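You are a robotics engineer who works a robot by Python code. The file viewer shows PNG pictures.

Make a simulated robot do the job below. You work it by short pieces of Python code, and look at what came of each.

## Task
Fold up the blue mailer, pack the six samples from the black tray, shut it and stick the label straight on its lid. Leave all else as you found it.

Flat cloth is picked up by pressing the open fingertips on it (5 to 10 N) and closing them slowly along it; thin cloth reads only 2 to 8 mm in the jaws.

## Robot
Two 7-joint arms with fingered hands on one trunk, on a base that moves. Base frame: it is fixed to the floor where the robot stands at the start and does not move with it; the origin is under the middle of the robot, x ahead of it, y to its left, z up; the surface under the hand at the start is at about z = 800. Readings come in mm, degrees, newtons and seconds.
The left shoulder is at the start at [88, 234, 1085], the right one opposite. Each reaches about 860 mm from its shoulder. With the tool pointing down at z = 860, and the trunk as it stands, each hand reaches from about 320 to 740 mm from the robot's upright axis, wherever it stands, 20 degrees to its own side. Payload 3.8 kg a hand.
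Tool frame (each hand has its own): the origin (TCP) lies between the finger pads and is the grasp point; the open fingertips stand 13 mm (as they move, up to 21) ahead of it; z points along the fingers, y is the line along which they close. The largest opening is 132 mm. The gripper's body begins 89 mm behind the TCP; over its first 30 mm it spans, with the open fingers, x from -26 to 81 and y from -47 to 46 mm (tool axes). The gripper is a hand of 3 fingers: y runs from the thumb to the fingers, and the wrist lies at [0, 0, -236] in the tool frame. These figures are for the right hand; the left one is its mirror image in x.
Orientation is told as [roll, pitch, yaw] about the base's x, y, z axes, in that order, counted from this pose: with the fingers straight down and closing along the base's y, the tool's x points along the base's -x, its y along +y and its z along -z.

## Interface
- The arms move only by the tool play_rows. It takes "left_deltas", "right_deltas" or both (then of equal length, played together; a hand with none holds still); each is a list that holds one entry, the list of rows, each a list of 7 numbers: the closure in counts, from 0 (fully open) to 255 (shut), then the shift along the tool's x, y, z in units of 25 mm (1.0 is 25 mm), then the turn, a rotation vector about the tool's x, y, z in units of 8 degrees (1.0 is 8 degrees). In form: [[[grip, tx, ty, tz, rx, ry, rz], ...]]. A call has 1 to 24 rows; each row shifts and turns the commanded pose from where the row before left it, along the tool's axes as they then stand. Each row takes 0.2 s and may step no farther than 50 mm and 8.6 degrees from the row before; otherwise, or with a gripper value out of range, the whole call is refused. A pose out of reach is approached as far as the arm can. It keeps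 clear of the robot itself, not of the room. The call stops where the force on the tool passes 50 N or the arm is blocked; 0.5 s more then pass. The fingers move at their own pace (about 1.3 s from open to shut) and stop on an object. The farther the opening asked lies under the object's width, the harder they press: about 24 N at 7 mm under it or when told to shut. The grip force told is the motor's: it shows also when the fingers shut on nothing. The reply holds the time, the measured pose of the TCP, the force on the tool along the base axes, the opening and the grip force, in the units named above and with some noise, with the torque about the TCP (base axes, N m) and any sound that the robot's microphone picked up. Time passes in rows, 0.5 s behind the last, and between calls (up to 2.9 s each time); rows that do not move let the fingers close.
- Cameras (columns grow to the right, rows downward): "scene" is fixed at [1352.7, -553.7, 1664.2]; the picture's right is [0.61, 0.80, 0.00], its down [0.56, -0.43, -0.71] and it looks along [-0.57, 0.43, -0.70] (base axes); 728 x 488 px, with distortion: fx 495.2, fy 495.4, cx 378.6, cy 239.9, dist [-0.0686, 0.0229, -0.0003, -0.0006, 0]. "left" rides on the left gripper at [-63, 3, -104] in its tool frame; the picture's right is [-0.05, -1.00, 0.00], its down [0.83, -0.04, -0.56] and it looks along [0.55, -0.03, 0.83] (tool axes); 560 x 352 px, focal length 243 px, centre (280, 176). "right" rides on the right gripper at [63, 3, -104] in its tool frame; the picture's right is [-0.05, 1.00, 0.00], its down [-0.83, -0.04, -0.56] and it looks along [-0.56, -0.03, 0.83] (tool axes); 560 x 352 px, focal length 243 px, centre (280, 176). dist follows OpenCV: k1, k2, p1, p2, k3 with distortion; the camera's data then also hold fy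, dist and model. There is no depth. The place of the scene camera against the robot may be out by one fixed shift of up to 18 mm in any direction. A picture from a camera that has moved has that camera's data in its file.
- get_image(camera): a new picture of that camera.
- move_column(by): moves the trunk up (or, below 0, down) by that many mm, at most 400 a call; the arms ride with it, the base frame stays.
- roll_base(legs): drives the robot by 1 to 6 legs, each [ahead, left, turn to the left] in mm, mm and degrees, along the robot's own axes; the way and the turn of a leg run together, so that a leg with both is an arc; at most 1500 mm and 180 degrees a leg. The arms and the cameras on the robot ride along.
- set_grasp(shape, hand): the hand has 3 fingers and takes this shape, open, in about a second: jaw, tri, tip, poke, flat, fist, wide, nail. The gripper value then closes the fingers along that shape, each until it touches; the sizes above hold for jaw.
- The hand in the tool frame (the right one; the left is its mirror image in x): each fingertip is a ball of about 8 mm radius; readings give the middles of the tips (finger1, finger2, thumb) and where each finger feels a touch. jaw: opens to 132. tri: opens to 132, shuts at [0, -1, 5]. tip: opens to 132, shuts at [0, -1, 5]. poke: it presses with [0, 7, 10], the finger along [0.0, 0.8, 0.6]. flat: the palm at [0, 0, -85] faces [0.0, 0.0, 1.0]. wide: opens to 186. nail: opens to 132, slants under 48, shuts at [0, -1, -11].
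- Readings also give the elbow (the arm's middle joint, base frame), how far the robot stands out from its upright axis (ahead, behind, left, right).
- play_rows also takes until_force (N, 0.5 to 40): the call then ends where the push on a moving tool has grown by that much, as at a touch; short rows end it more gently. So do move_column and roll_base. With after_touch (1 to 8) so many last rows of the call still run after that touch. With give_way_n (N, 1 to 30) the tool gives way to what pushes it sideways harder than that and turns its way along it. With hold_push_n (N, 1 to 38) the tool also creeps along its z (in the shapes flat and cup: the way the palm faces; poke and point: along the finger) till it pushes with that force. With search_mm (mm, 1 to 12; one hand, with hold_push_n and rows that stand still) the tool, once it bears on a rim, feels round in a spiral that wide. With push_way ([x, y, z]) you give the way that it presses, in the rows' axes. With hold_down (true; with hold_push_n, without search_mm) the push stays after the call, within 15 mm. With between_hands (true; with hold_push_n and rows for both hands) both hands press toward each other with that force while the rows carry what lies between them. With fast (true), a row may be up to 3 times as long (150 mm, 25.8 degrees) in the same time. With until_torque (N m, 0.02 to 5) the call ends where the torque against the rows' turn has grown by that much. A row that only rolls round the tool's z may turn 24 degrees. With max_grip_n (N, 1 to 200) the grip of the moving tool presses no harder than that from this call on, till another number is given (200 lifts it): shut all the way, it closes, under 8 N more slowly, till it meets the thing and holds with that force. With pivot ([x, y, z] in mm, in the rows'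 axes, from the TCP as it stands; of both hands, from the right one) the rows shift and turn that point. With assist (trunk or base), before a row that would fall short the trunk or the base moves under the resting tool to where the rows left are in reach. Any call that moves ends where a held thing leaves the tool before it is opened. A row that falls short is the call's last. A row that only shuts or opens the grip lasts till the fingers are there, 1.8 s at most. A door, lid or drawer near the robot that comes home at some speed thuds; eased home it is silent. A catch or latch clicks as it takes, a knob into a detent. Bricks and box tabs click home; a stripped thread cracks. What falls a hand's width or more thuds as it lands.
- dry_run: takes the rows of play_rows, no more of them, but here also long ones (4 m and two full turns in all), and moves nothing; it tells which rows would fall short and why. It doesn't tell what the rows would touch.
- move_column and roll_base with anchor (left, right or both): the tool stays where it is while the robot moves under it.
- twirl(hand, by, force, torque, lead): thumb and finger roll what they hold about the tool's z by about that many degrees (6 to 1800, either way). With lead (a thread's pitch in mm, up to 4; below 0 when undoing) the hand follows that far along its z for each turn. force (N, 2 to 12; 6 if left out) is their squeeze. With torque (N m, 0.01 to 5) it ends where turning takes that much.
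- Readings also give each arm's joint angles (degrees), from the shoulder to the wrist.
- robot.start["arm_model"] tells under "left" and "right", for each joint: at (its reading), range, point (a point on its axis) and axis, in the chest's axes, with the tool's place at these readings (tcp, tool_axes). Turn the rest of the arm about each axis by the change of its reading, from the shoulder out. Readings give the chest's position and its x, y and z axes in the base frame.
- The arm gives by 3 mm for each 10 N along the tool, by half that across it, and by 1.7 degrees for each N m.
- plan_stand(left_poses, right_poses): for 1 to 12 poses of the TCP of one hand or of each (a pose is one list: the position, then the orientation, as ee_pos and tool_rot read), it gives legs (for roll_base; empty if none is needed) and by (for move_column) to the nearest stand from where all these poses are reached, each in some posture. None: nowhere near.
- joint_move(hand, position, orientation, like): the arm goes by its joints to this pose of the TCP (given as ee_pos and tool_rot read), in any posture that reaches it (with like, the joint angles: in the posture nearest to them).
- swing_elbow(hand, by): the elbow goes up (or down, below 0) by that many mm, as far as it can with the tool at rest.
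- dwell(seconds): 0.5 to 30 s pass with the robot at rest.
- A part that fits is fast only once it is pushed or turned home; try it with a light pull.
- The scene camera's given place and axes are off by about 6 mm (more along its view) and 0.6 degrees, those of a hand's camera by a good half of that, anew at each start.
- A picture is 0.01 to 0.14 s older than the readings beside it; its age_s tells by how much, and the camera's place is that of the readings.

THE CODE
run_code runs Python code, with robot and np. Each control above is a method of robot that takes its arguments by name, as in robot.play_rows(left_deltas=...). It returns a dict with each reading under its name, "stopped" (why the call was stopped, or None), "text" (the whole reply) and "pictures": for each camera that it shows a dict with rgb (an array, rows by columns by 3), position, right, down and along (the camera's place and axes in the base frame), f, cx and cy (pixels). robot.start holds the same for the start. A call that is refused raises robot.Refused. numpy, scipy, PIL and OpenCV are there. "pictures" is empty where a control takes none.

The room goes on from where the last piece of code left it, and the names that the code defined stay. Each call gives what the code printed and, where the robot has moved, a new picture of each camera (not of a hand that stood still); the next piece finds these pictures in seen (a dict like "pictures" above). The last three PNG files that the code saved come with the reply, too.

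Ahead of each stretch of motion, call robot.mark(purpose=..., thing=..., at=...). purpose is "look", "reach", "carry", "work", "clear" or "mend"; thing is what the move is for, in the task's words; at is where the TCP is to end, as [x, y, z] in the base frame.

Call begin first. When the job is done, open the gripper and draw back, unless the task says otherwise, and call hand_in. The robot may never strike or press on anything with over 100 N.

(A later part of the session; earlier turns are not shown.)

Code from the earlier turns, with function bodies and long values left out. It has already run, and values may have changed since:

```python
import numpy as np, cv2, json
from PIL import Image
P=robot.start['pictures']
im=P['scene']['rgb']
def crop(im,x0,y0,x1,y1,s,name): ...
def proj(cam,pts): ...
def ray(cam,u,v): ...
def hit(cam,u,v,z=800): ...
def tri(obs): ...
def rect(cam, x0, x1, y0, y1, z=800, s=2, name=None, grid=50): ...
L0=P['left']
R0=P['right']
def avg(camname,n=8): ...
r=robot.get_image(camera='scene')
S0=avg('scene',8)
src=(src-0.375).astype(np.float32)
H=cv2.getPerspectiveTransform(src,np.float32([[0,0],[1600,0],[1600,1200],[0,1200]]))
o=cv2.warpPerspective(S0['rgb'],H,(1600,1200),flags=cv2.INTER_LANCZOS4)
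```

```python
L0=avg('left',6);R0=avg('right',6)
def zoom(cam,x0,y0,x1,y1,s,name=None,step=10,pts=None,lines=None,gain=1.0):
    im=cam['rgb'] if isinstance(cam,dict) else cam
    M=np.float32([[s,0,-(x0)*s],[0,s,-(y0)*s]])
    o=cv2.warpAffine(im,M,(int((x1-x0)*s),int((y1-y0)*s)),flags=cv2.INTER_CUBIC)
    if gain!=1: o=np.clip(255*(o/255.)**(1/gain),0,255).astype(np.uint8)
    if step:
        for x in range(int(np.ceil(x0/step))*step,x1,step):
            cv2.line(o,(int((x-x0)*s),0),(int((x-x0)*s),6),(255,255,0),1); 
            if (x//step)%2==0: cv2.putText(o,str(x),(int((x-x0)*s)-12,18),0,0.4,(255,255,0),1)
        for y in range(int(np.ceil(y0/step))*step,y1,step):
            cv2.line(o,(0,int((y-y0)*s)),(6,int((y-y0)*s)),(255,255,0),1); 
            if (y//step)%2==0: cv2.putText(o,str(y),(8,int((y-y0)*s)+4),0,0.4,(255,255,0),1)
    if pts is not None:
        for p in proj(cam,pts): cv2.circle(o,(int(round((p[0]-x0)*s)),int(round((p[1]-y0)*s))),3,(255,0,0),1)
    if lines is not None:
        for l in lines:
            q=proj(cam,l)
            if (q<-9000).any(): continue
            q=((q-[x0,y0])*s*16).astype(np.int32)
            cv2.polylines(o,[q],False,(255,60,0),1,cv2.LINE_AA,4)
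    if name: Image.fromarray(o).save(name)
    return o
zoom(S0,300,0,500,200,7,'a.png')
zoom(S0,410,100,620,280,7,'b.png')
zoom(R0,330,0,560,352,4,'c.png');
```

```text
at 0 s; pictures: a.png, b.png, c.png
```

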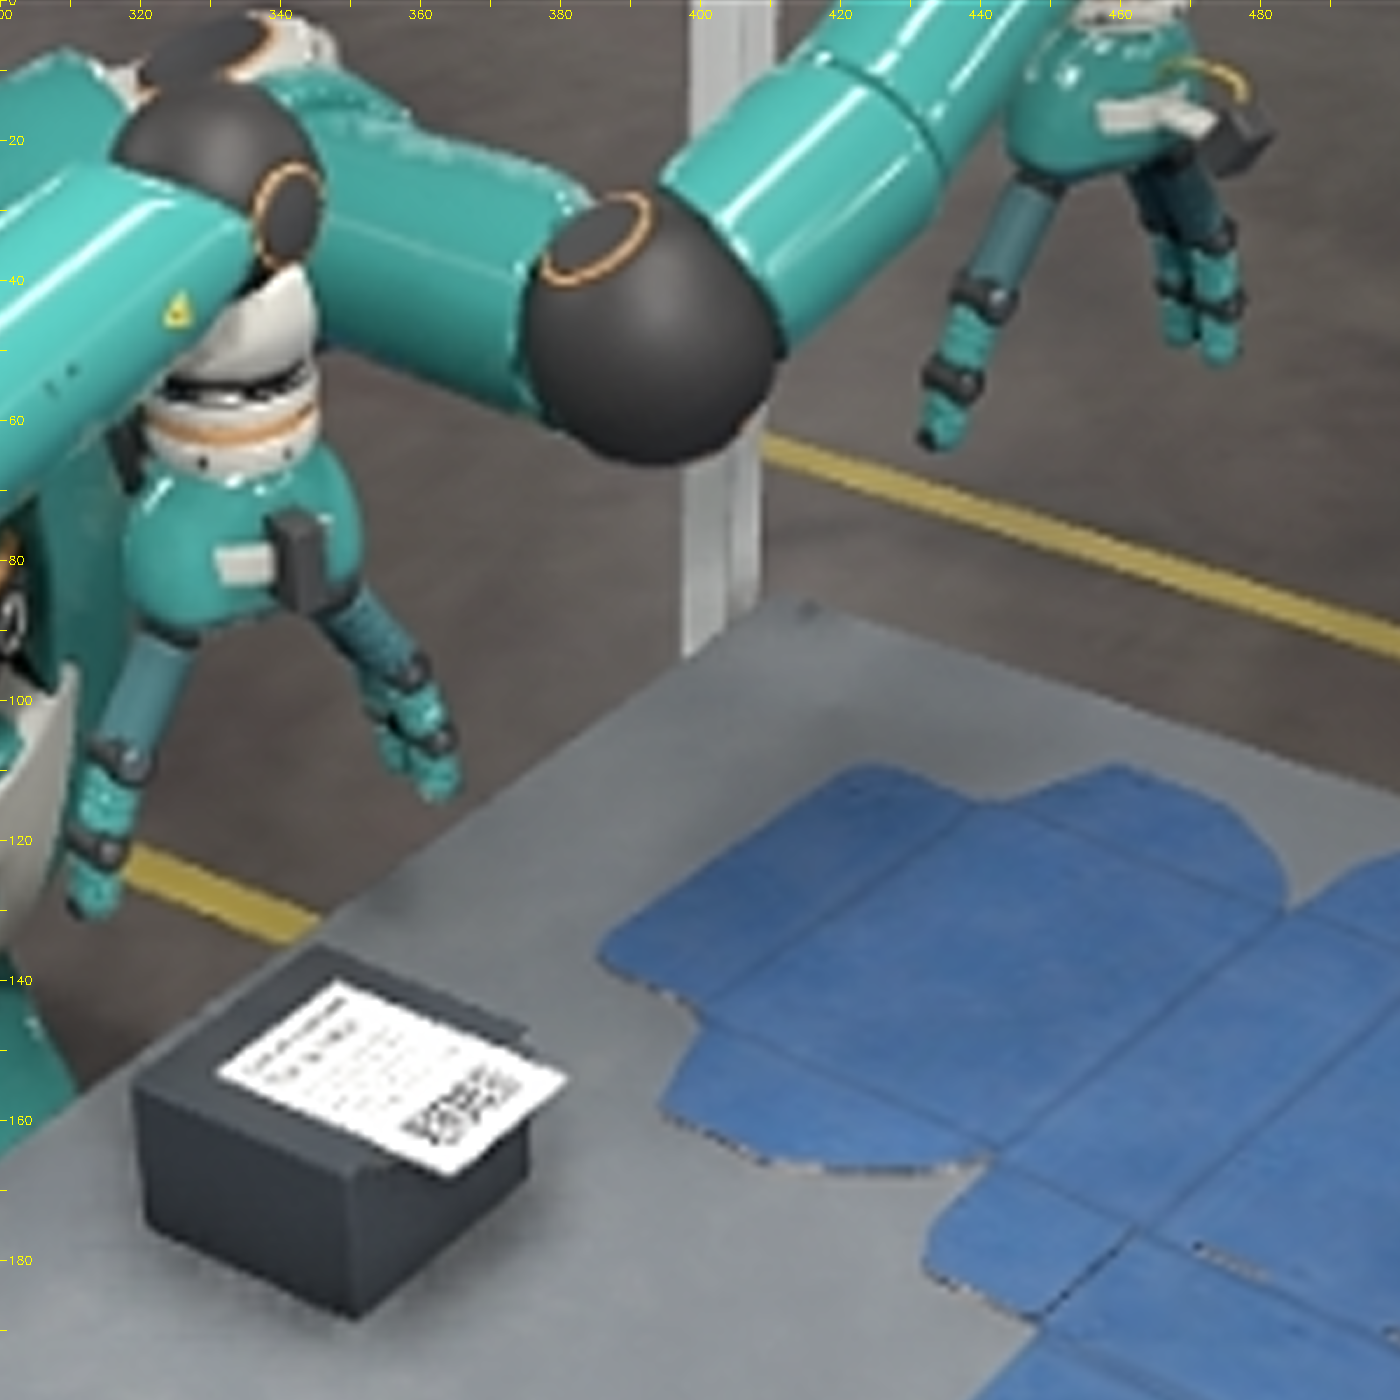

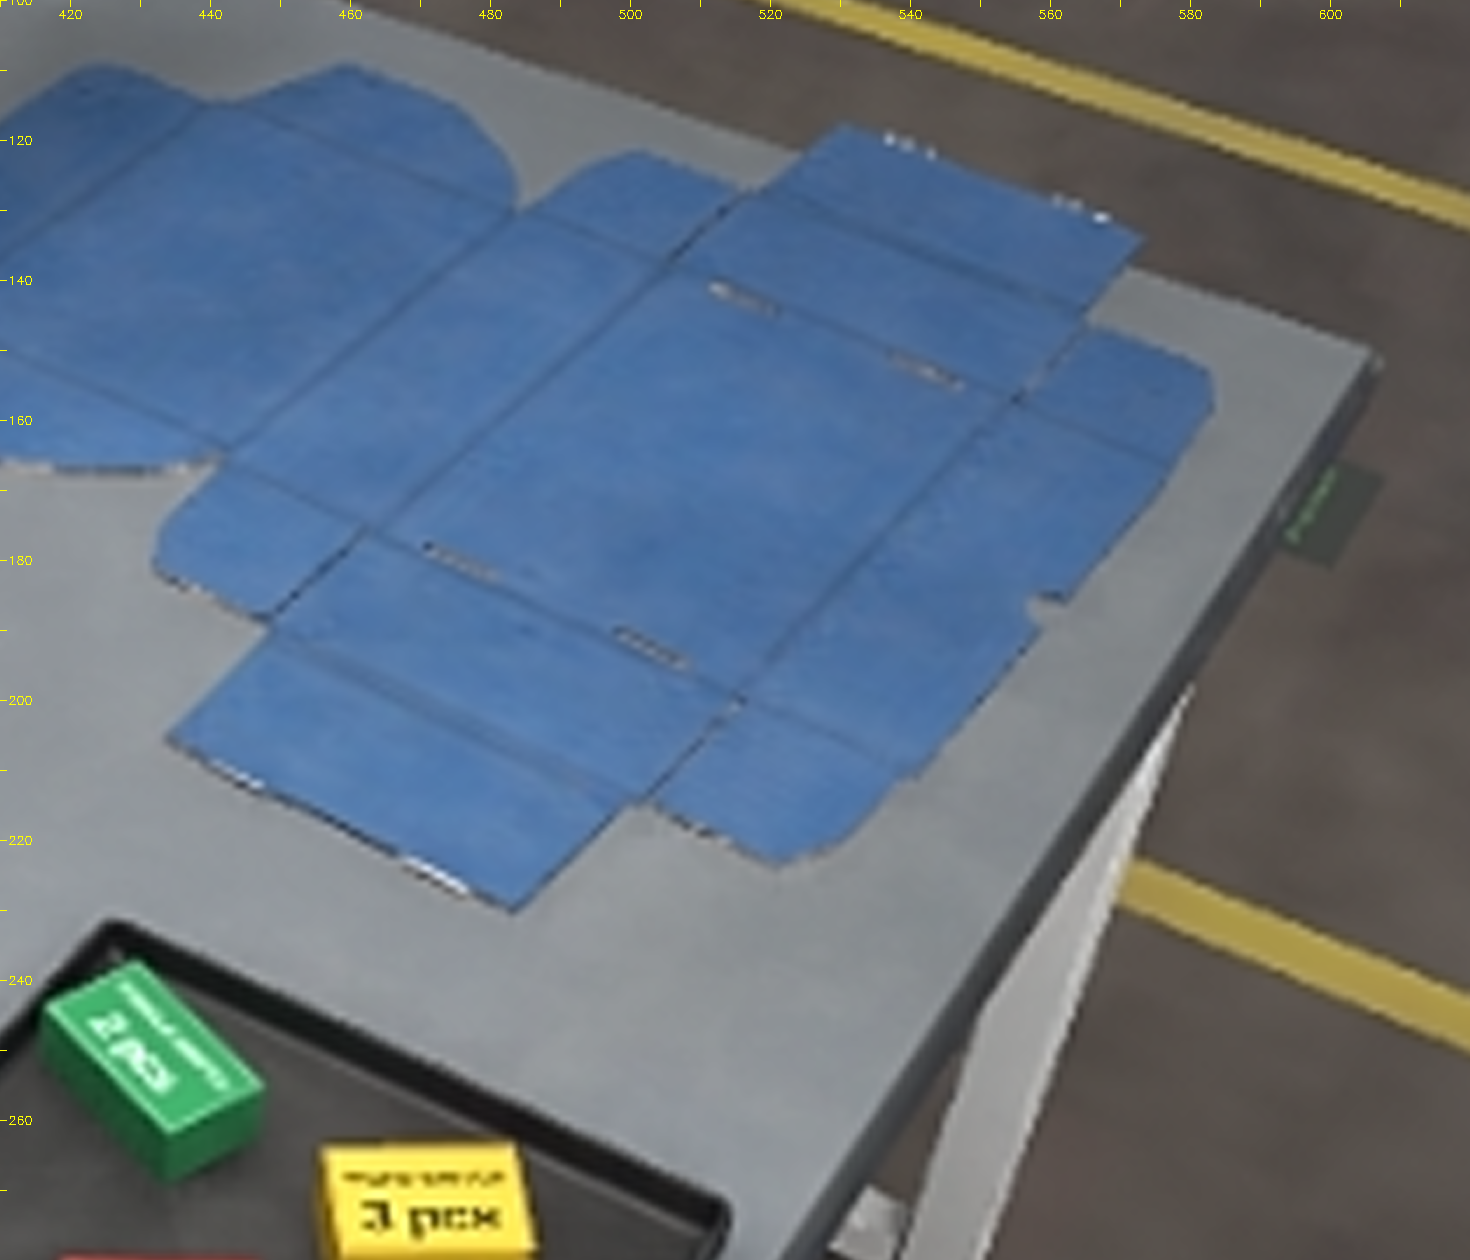

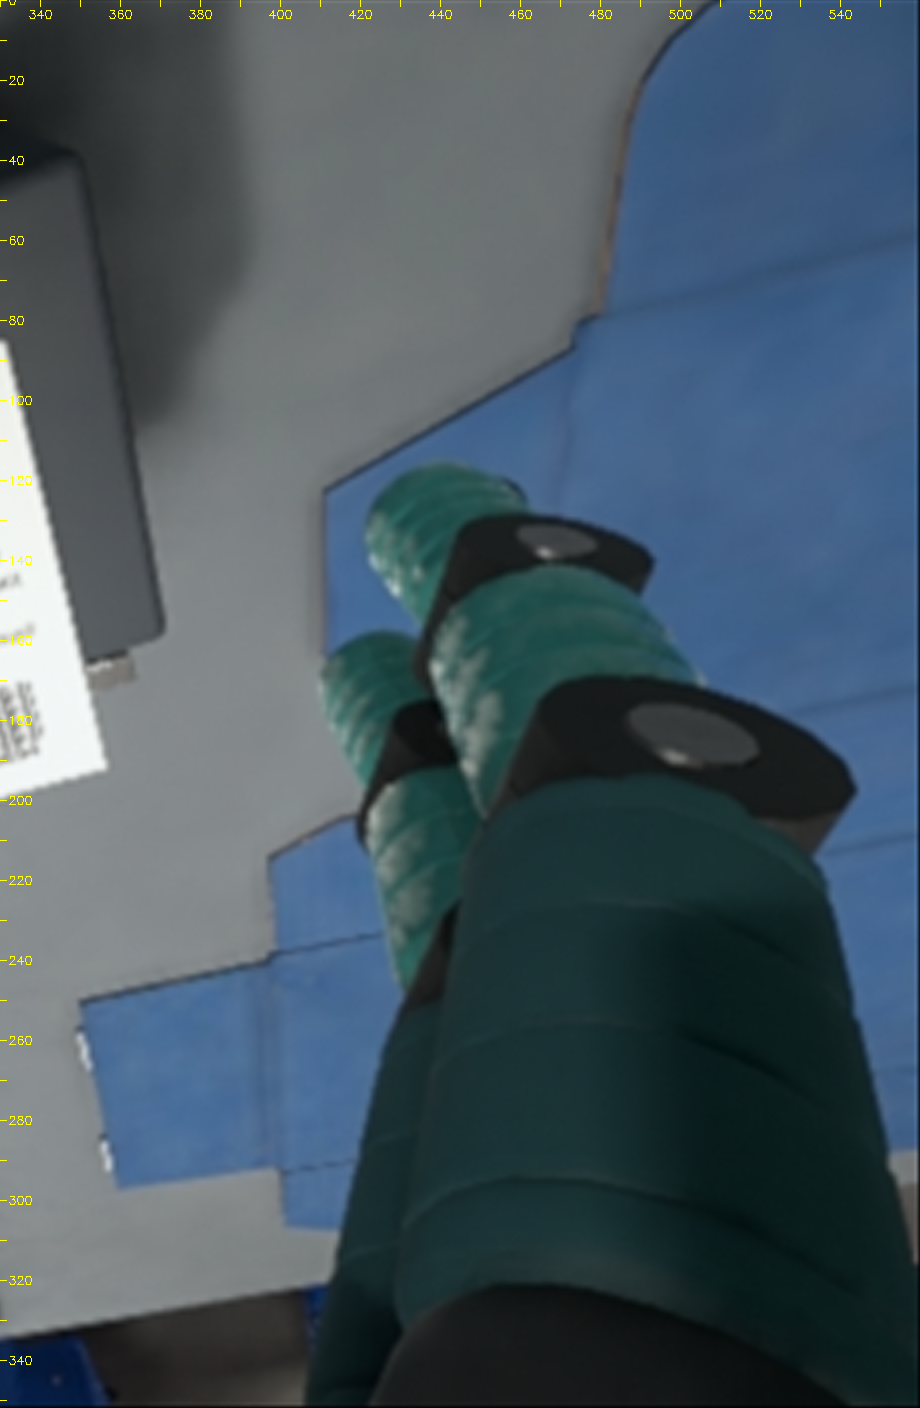

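```python
from scipy.spatial.transform import Rotation as Rot
R_DOWN=np.diag([-1.,1,-1])
def Rtool(rpy): return Rot.from_euler('xyz',rpy,degrees=True).as_matrix()@R_DOWN
def rpy_of(R): return Rot.from_matrix(R@R_DOWN.T).as_euler('xyz',degrees=True)
def tips(r,h):
    R=Rtool(r[h+'_tool_rot']); return np.array(r[h+'_ee_pos'])+np.array(r[h+'_fingertips'])@R.T
st=robot.start
zoom(L0,180,0,560,240,4,'a.png',pts=tips(st,'left'))
zoom(S0,300,0,500,200,7,'b.png',pts=np.vstack([tips(st,'left'),tips(st,'right')]))
zoom(R0,0,0,560,352,2.5,'c.png',pts=tips(st,'right'));
```

```text
at 0 s; pictures: a.png, b.png, c.png
```

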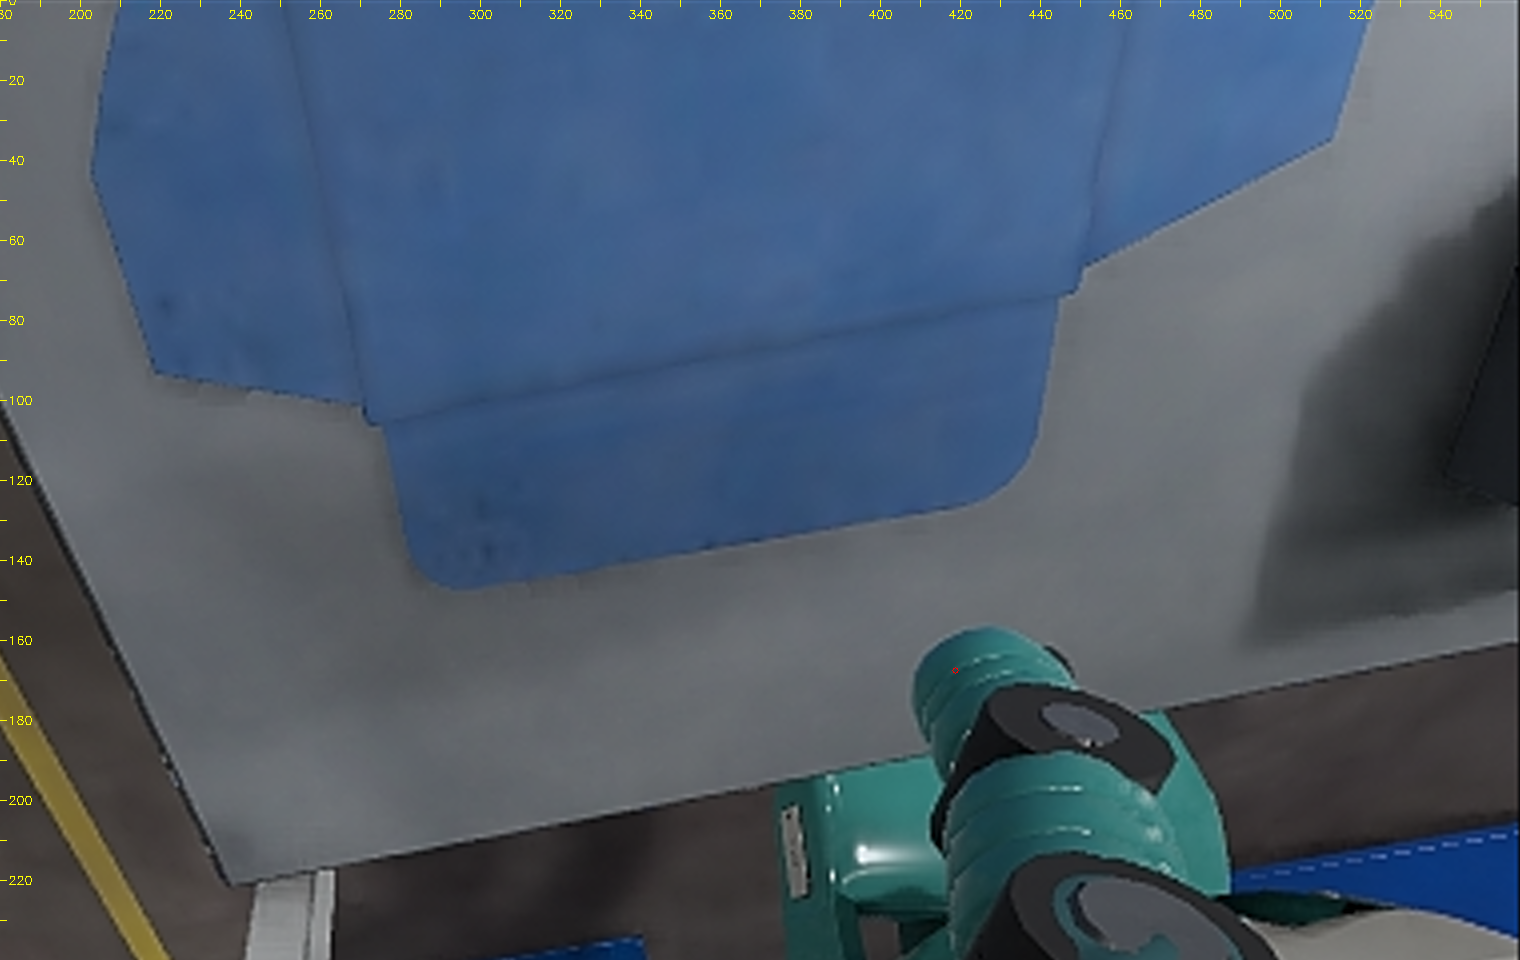

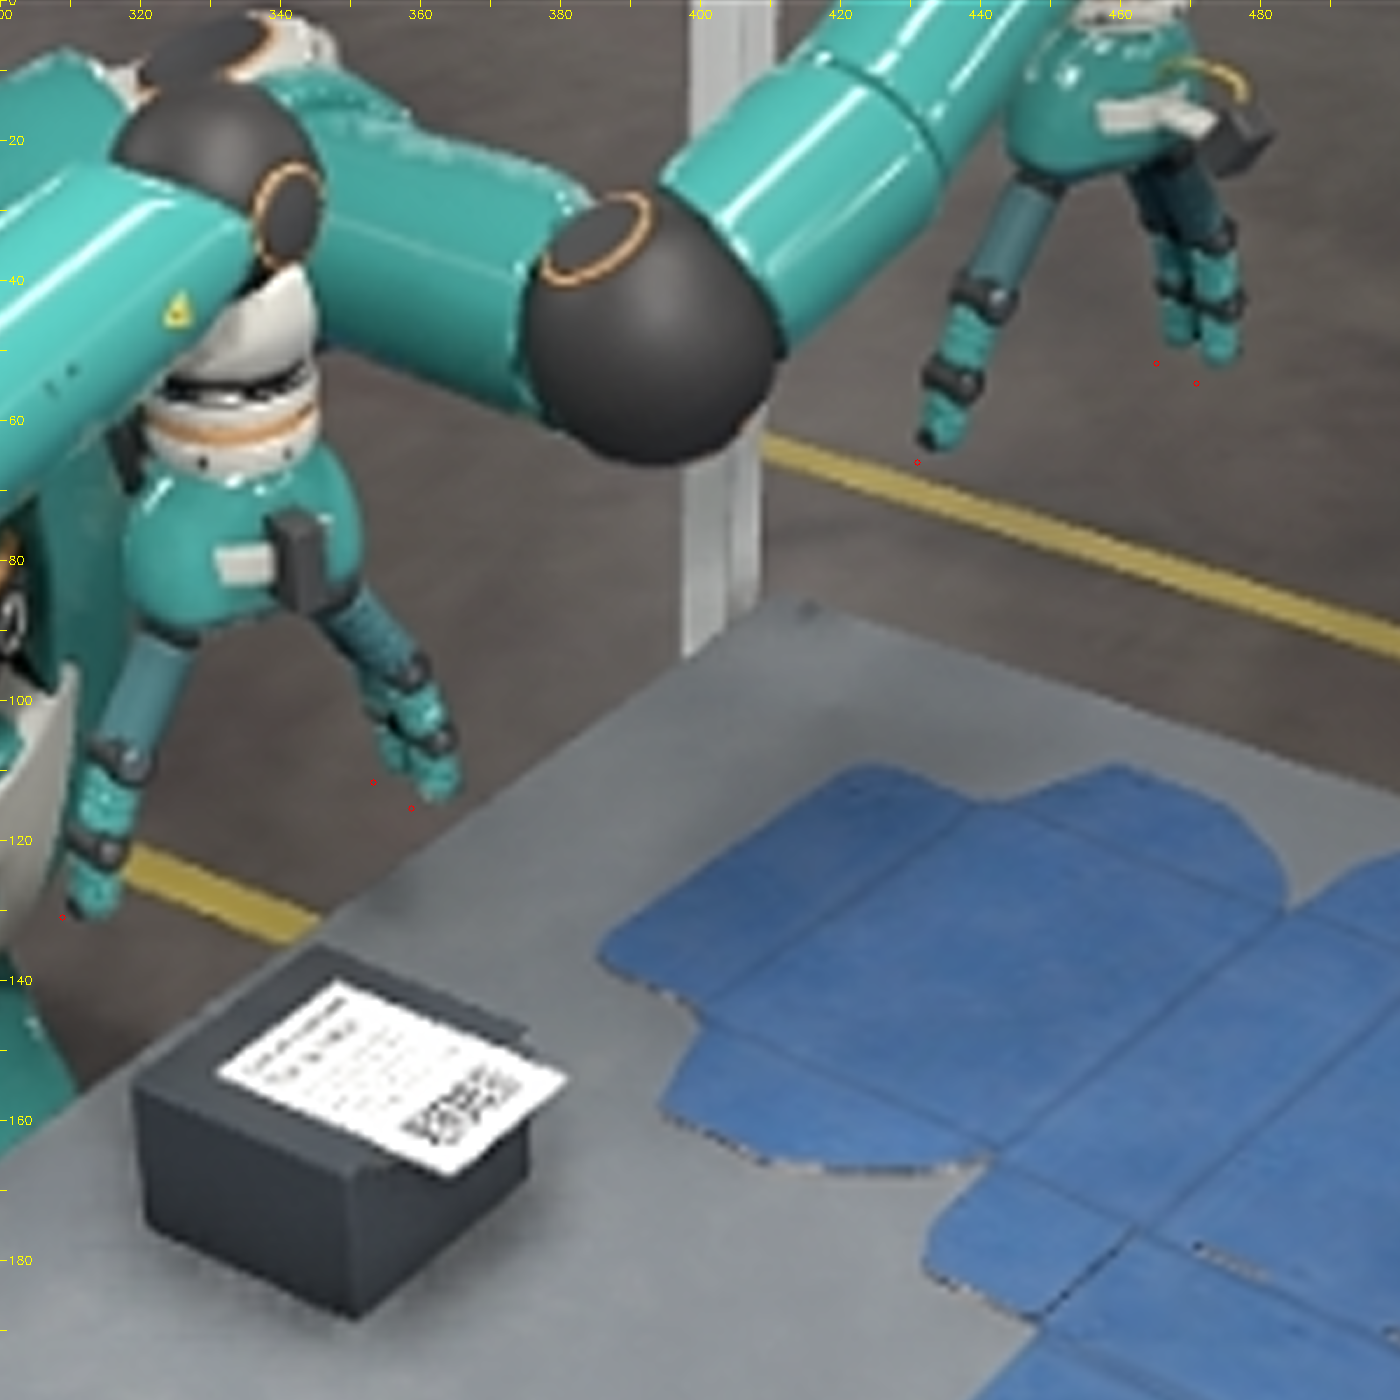

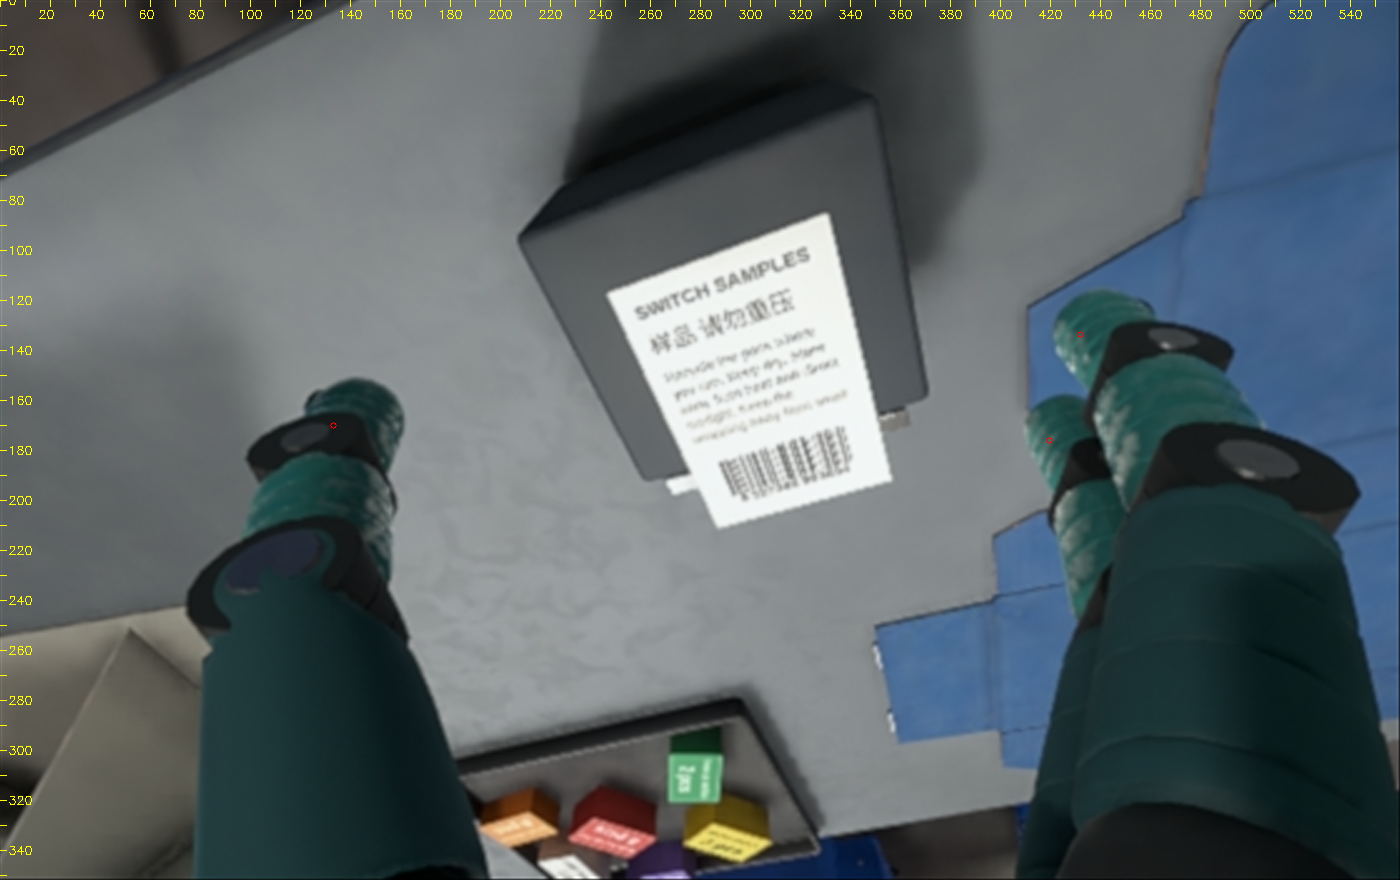

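```python
from scipy.optimize import least_squares
CAL={'scene':np.zeros(6),'left':np.zeros(6),'right':np.zeros(6)}
def fix(cam,name,p=None):
    # correction in camera's own axes: t(mm), rotvec(deg)
    if 'raw' in cam: cam=cam['raw']
    p=CAL[name] if p is None else p
    A=np.stack([cam['right'],cam['down'],cam['along']],1)
    U,_,Vt=np.linalg.svd(A);A=U@Vt
    B=A@Rot.from_rotvec(np.radians(p[3:6])).as_matrix()
    c=dict(cam); c['raw']=cam; c['position']=cam['position']+A@p[:3]; c['right'],c['down'],c['along']=B.T
    c['name']=name
    return c
# features: name -> (on_blank?, [(camraw,name,u,v)])
FE={
'lab1':(0,[(S0,'scene',348.1,140.1),(R0,'right',331.4,84.6)]),
'lab2':(0,[(S0,'scene',331.0,153.3),(R0,'right',242.2,117.4)]),
'lab3':(0,[(S0,'scene',364.1,168.0),(R0,'right',287.4,211.8)]),
'lab4':(0,[(S0,'scene',381.3,154.0),(R0,'right',357.0,191.8)]),
'dustR':(1,[(S0,'scene',394.5,158.2),(R0,'right',411.4,123.0),(L0,'left',513.3,35.0)]),
'lidR':(1,[(S0,'scene',399.7,144.7),(R0,'right',473.9,80.6),(L0,'left',449.2,73.0)]),
'inR1':(1,[(S0,'scene',433.6,205.2),(R0,'right',350.2,250.4)]),
'inR2':(1,[(S0,'scene',483.3,229.6),(R0,'right',359.5,297.2)]),
'earR':(1,[(S0,'scene',431.7,180.7),(R0,'right',397.3,214.5)]),
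'dustL':(1,[(S0,'scene',459.4,108.8),(L0,'left',218.6,93.3)]),
'dustL2':(1,[(S0,'scene',475.0,114.6),(L0,'left',202.6,44.0)]),
'lidL':(1,[(S0,'scene',439.8,114.6),(L0,'left',271.7,106.2)]),
'disp1':(0,[(S0,'scene',318.7,154.8),(R0,'right',207.0,96.0)]),
'disp2':(0,[(S0,'scene',345.7,134.8),(R0,'right',350.3,38.5)]),
'green1':(0,[(S0,'scene',416.4,243.1),(R0,'right',267.3,302.0)]),
'green2':(0,[(S0,'scene',429.3,237.0),(R0,'right',289.0,301.7)]),
}
tl,tr=tips(st,'left'),tips(st,'right')
KN=[(S0,'scene',tr[2],313.2,127.8,.6),(S0,'scene',tr[1],362.4,110.8,.6),(S0,'scene',tr[0],356.8,107.3,.8),
(S0,'scene',tl[2],434.5,61.2,.6),(S0,'scene',tl[0],474.0,49.0,.6),(S0,'scene',tl[1],468.3,46.3,.8),
(R0,'right',tr[2],143,169,3),(R0,'right',tr[0],441,133,3),(R0,'right',tr[1],427,175,3),(L0,'left',tl[2],426,174.5,3)]
def calib(FE,KN,z0=802,zs=6):
    names=list(FE)
    x0=np.concatenate([CAL['scene'],CAL['left'],CAL['right'],[z0]]+[tri([(fix(c,n),u,v) for c,n,u,v in FE[k][1]])[0] for k in names])
    def res(x):
        pp={'scene':x[:6],'left':x[6:12],'right':x[12:18]}
        r=[x[:3]/12,x[3:6]/0.5,x[6:9]/3,x[9:12]/0.35,x[12:15]/3,x[15:18]/0.35,[(x[18]-z0)/zs]]
        for i,k in enumerate(names):
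            X=x[19+3*i:22+3*i]
            if FE[k][0]: r.append([(X[2]-x[18])/0.7])
            for c,n,u,v in FE[k][1]: r.append((proj(fix(c,n,pp[n]),X)[0]-[u,v])/0.5)
        for c,n,X,u,v,s in KN: r.append((proj(fix(c,n,pp[n]),X)[0]-[u,v])/s)
        return np.concatenate(r)
    s=least_squares(res,x0,loss='soft_l1'); x=s.x
    CAL['scene'],CAL['left'],CAL['right']=x[:6],x[6:12],x[12:18]
    print('cost',s.cost,len(s.fun),'z',x[18]); print({k:v.round(2) for k,v in CAL.items()})
    return {k:x[19+3*i:22+3*i] for i,k in enumerate(names)},x[18]
np.set_printoptions(precision=1,suppress=True,linewidth=160)
PT,ZB=calib(FE,KN)
for k in PT: print(k,PT[k])
S=fix(S0,'scene')
rect(S,100,1050,-850,750,ZB,0.95,'a.png',100)
rect(S,220,880,120,780,ZB,2,'b.png');
```

```text
cost 10.52401863074847 115 z 799.9305128165091
{'scene': array([-4.9,  7.7, -1.2, -0.2, -0.4,  0.6]), 'left': array([-1.7, -3. ,  2. ,  0.1, -0.1, -0.2]), 'right': array([-4.6,  0.4, -0.8, -0. ,  0.2,  0.2])}
lab1 [354.5  82.6 875.8]
lab2 [377.5   8.7 875.6]
lab3 [487.3  43.  874.7]
lab4 [464.3 116.6 874.1]
dustR [422.2 195.7 800.2]
lidR [377.2 251.8 799.9]
inR1 [649.6 147.5 799.9]
inR2 [796.7 182.4 799.9]
earR [570.1 210.8 800. ]
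dustL [336.2 546.1 799.9]
dustL2 [393.4 560.4 799.9]
lidL [322.6 474.8 799.7]
disp1 [358.9 -18.3 872.4]
disp2 [323.6  94.9 872.5]
green1 [750.4  -1.6 829.3]
green2 [753.2  38.1 828.3]
at 0 s; pictures: a.png, b.png
```

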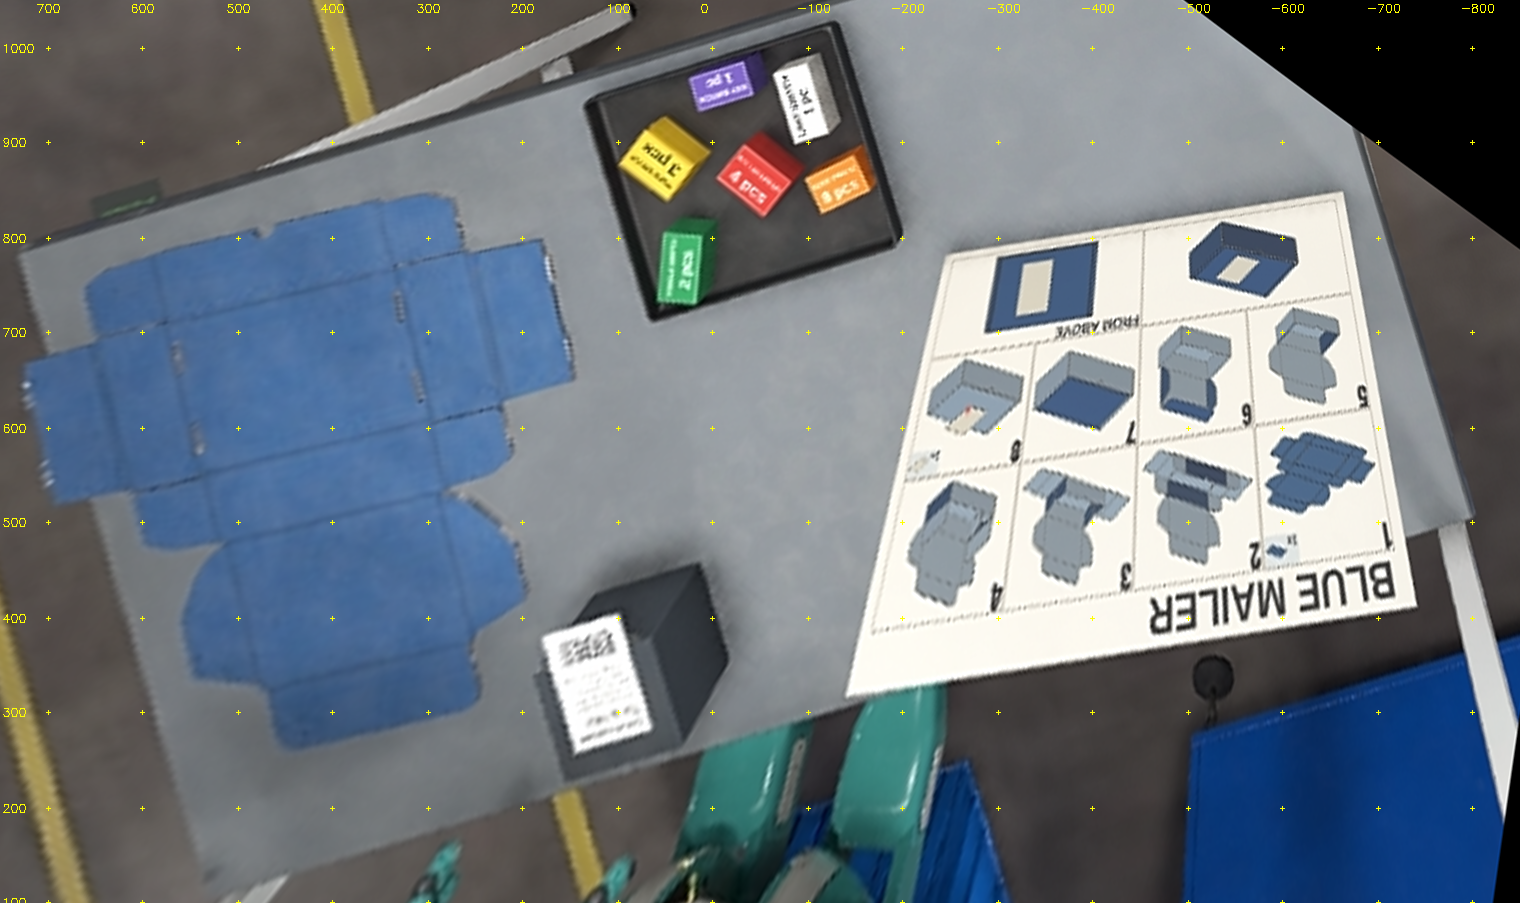

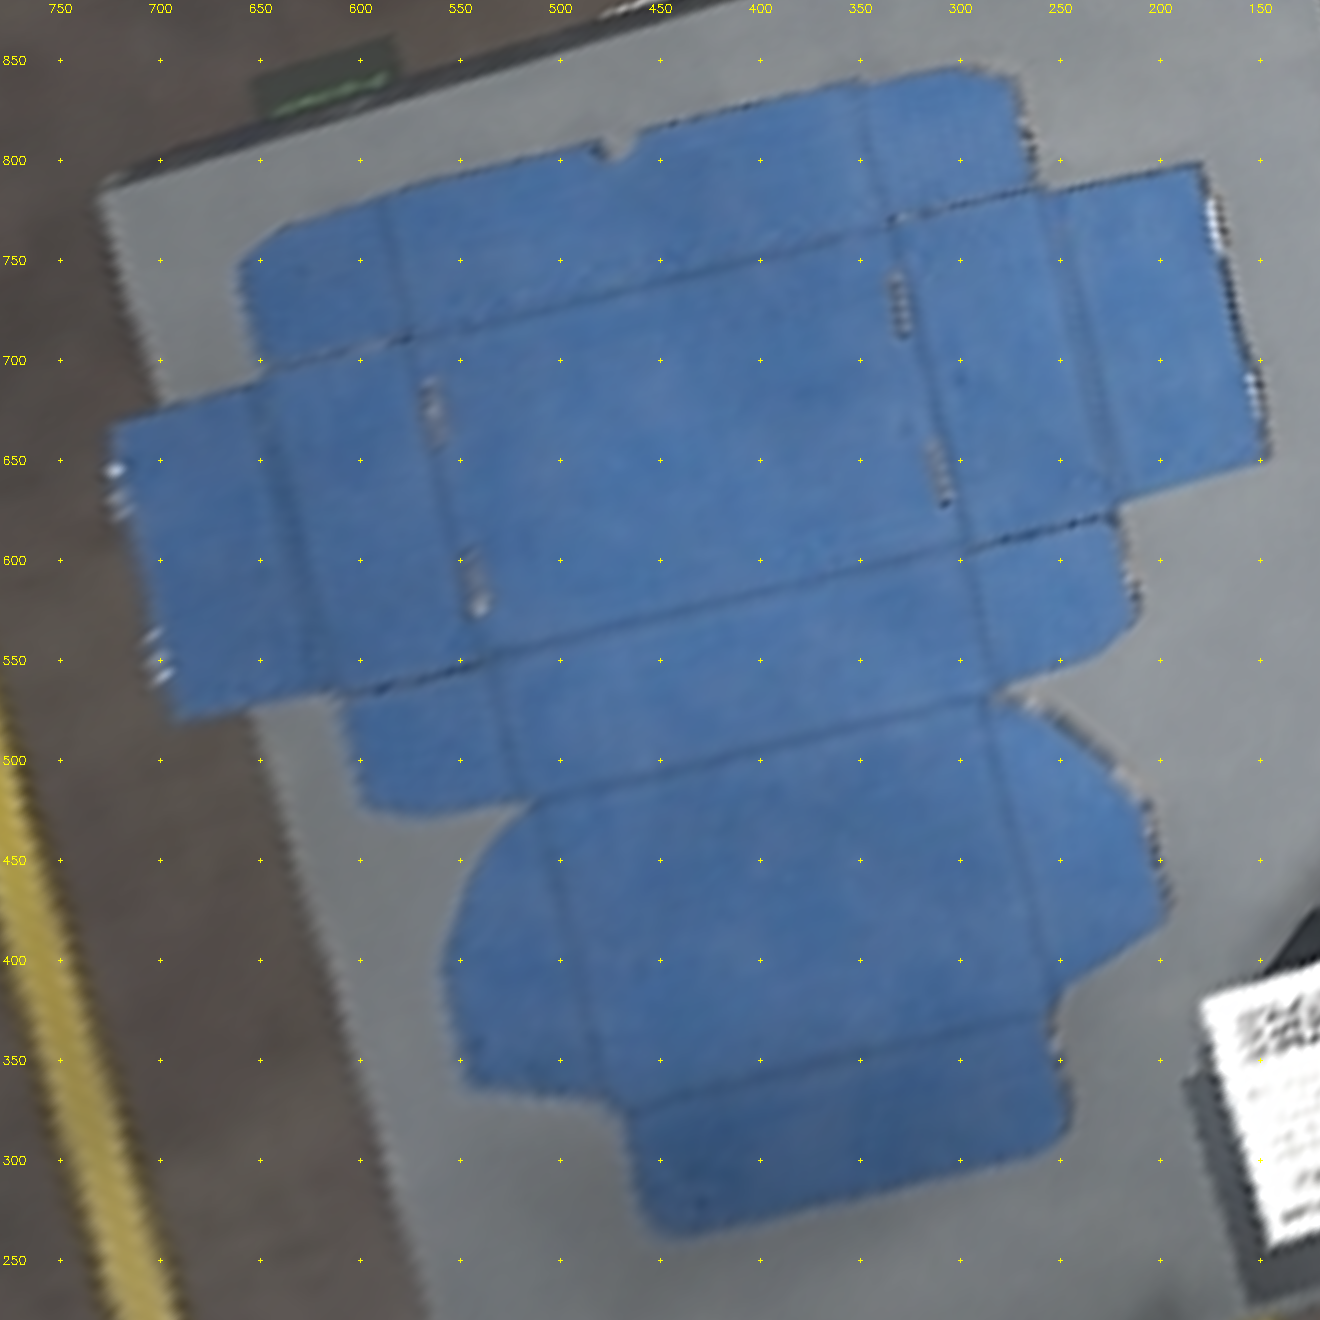

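```python
class Fr:
    def __init__(s,x,y,th,z=0): s.o=np.array([x,y,z],float); s.th=th; s.R=Rot.from_euler('z',th,degrees=True).as_matrix()
    def w(s,p): return np.array(p,float)@s.R.T+s.o
    def l(s,p): return (np.array(p,float)-s.o)@s.R
    def v(s,d): return np.array(d,float)@s.R.T
def rectp(cam,O,e1,e2,a0,a1,b0,b1,s=2,name=None,grid=50,gain=1):
    # picture: right = e1 (a), up = e2 (b)
    A,Bb=np.meshgrid(np.arange(a0,a1,1/s),np.arange(b1,b0,-1/s))
    X=np.array(O,float)+A.reshape(-1,1)*np.array(e1)+Bb.reshape(-1,1)*np.array(e2)
    uv=proj(cam,X).astype(np.float32)
    o=np.ascontiguousarray(cv2.remap(cam['rgb'],uv[:,0].reshape(A.shape),uv[:,1].reshape(A.shape),cv2.INTER_CUBIC))
    if gain!=1: o=np.clip(255*(o/255.)**(1/gain),0,255).astype(np.uint8)
    if grid:
        As=range(int(np.ceil(a0/grid))*grid,int(a1)+1,grid); Bs=range(int(np.ceil(b0/grid))*grid,int(b1)+1,grid)
        for a in As:
            cv2.putText(o,str(a),(int((a-a0)*s)-12,12),0,0.4,(255,255,0),1)
            for b in Bs: cv2.drawMarker(o,(int(round((a-a0)*s)),int(round((b1-b)*s))),(255,255,0),cv2.MARKER_CROSS,5,1)
        for b in Bs: cv2.putText(o,str(b),(2,int((b1-b)*s)+4),0,0.4,(255,255,0),1)
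    if name: Image.fromarray(o).save(name)
    return o
# Box frame as seen from the table's front: X to the right, Y from front wall to lid
B=Fr(658.8,436,13.4+90,0)
rectp(S,B.w([0,0,ZB]),B.v([1,0,0]),B.v([0,1,0]),-320,320,-220,420,2.25,'a.png')
rectp(fix(L0,'left'),B.w([0,0,ZB]),B.v([1,0,0]),B.v([0,1,0]),-320,320,150,500,2.25,'b.png')
rectp(fix(R0,'right'),B.w([0,0,ZB]),B.v([1,0,0]),B.v([0,1,0]),-320,0,-220,420,2.25,'c.png');
```

```text
at 0 s; pictures: a.png, b.png, c.png
```

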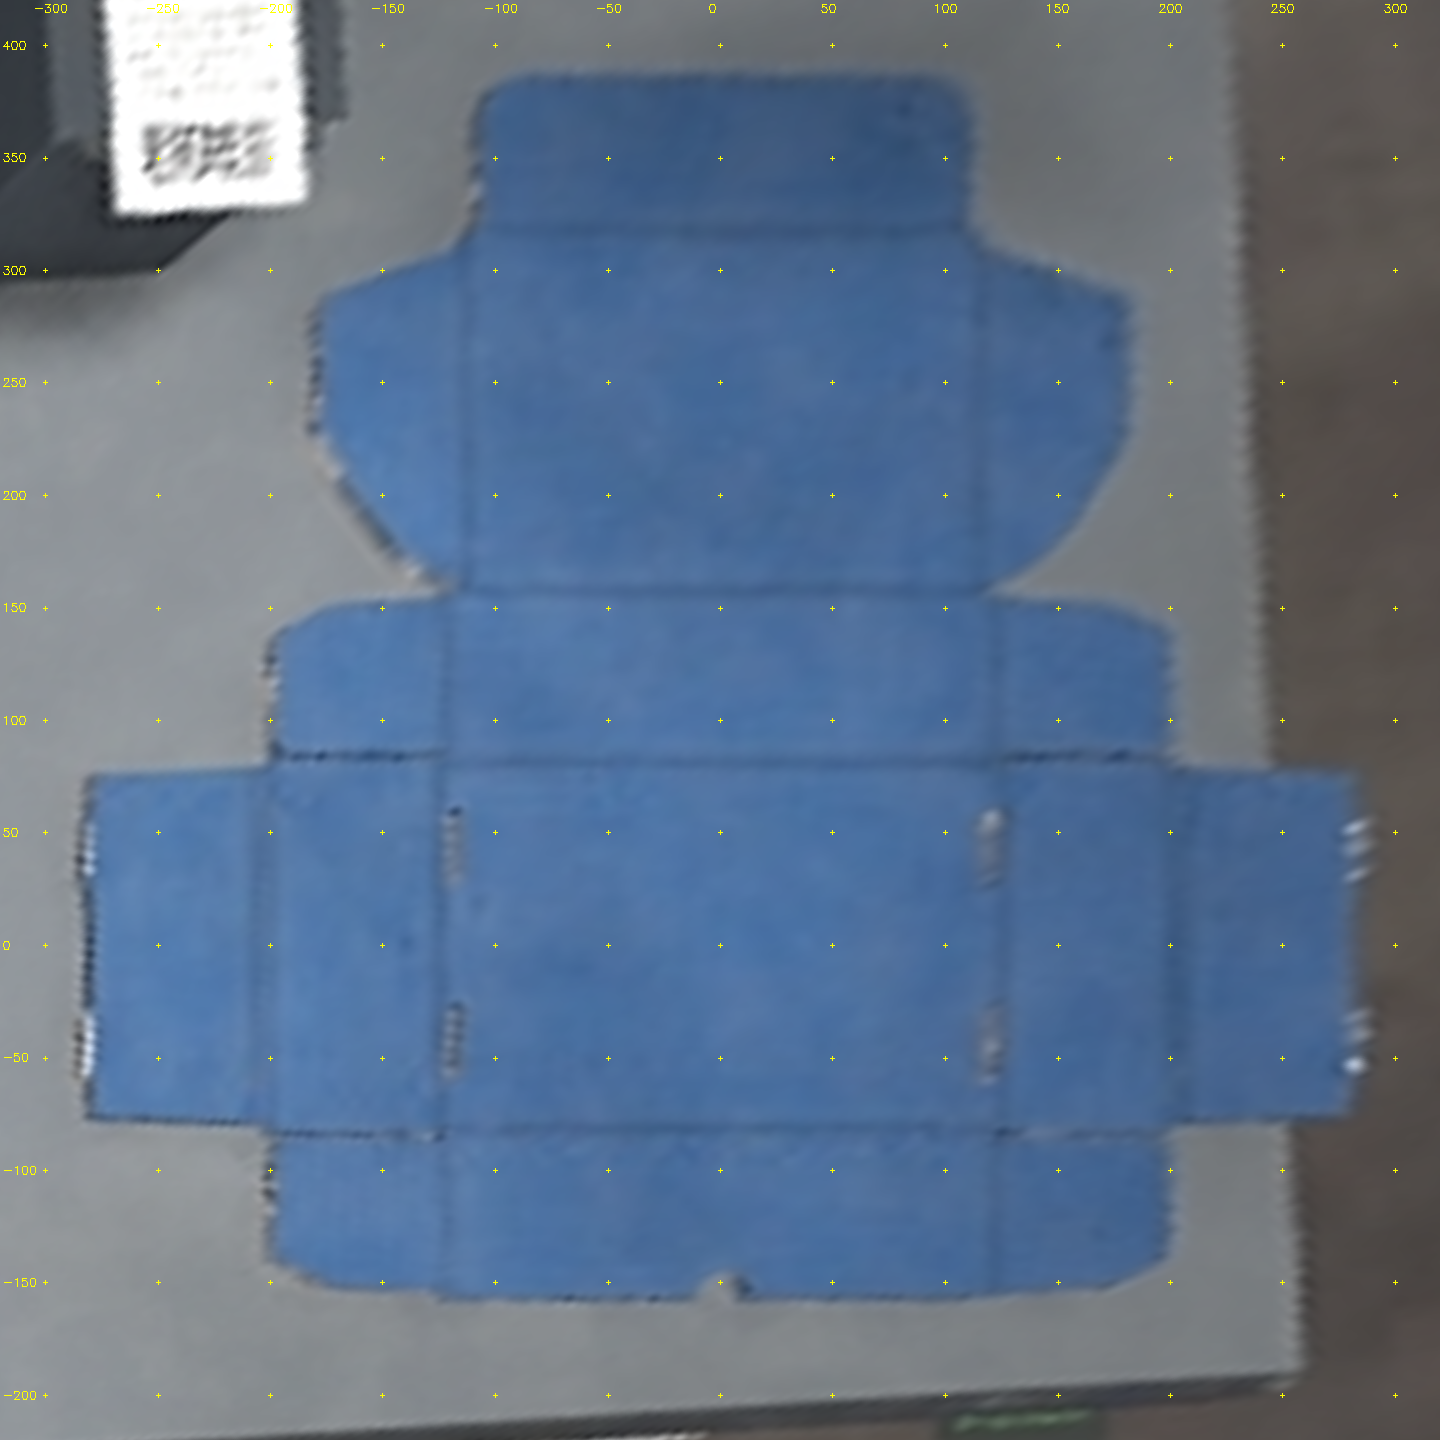

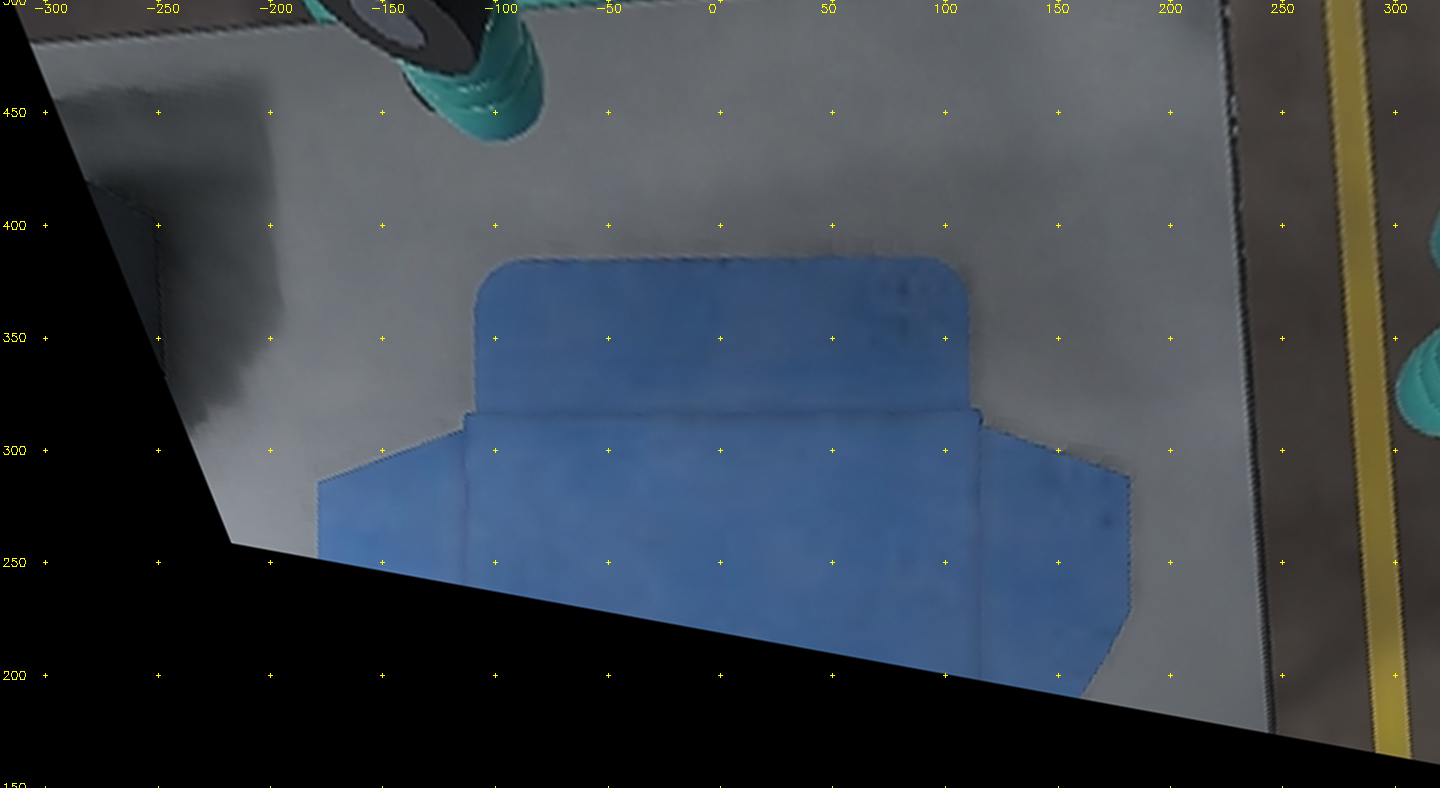

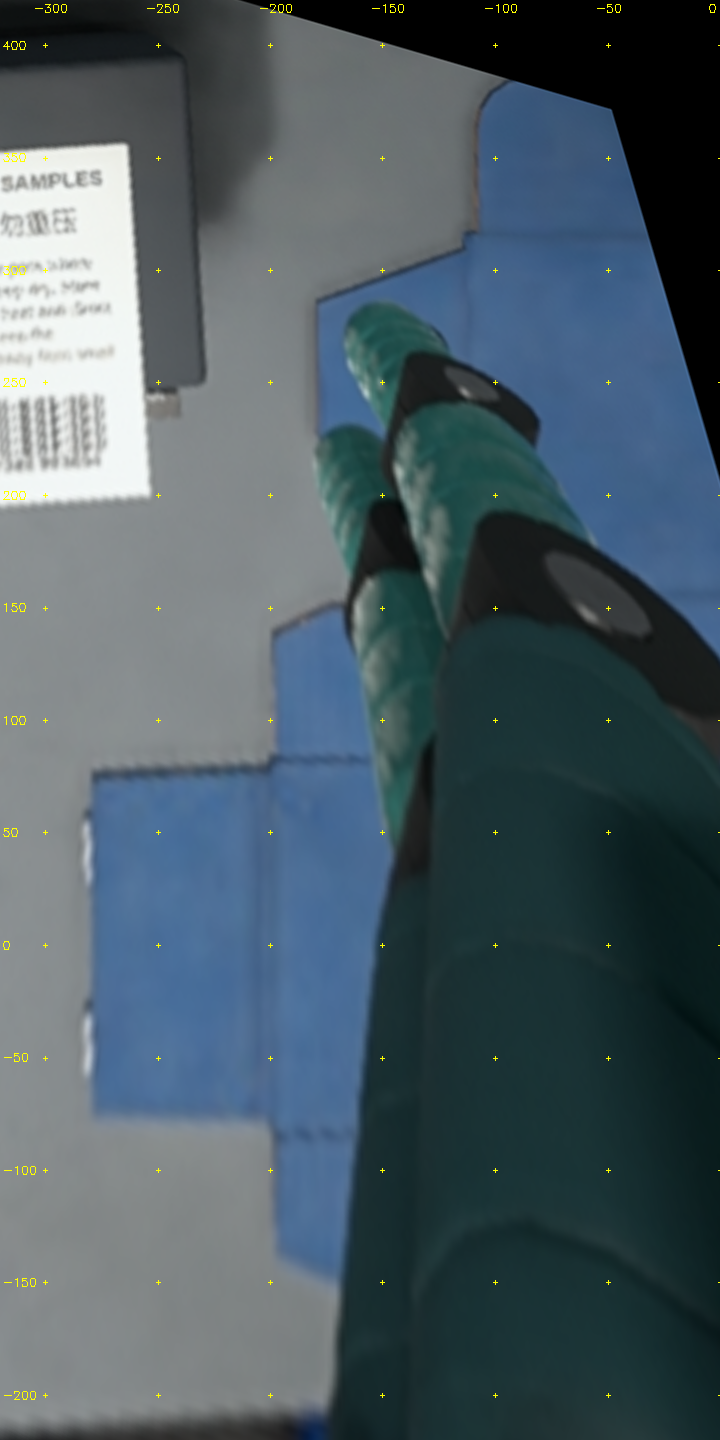

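```python
rect(S,-2200,2000,-1500,3000,0,0.3,'a.png',500)
rect(fix(L0,'left'),-2200,800,-1500,2500,0,0.3,'b.png',500)
Lc=fix(L0,'left')
print('post',tri([(S,402.7,60),(Lc,252,220)]), hit(Lc,253,219,790), hit(S,402.7,91,790))
for n,(u,v) in {'rearL':(410.5,85),'frontL':(606,149.5),'rearR':(42,357),'front2':(383,487)}.items(): print(n,hit(S,u,v,797),B.l(hit(S,u,v,797)))
print(hit(Lc,238,221,797))
zoom(S0,0,0,728,488,2,'c.png',step=20,gain=1.3);
```

```text
post (array([152.1, 482.6, 895. ]), [37.35207374054212, 37.35207374054198]) [101.4 503.5 790. ] [108.6 486.6 790. ]
rearL [101.8 528.6 797. ] [219.2 520.4 797. ]
frontL [779.9 737.3 797. ] [ 265.1 -187.6  797. ]
rearR [ 503.7 -799.2  797. ] [-1165.7   437.1   797. ]
front2 [1127.5 -392.3  797. ] [-914.3 -264.   797. ]
[101.4 530.9 797. ]
at 0 s; pictures: a.png, b.png, c.png
```

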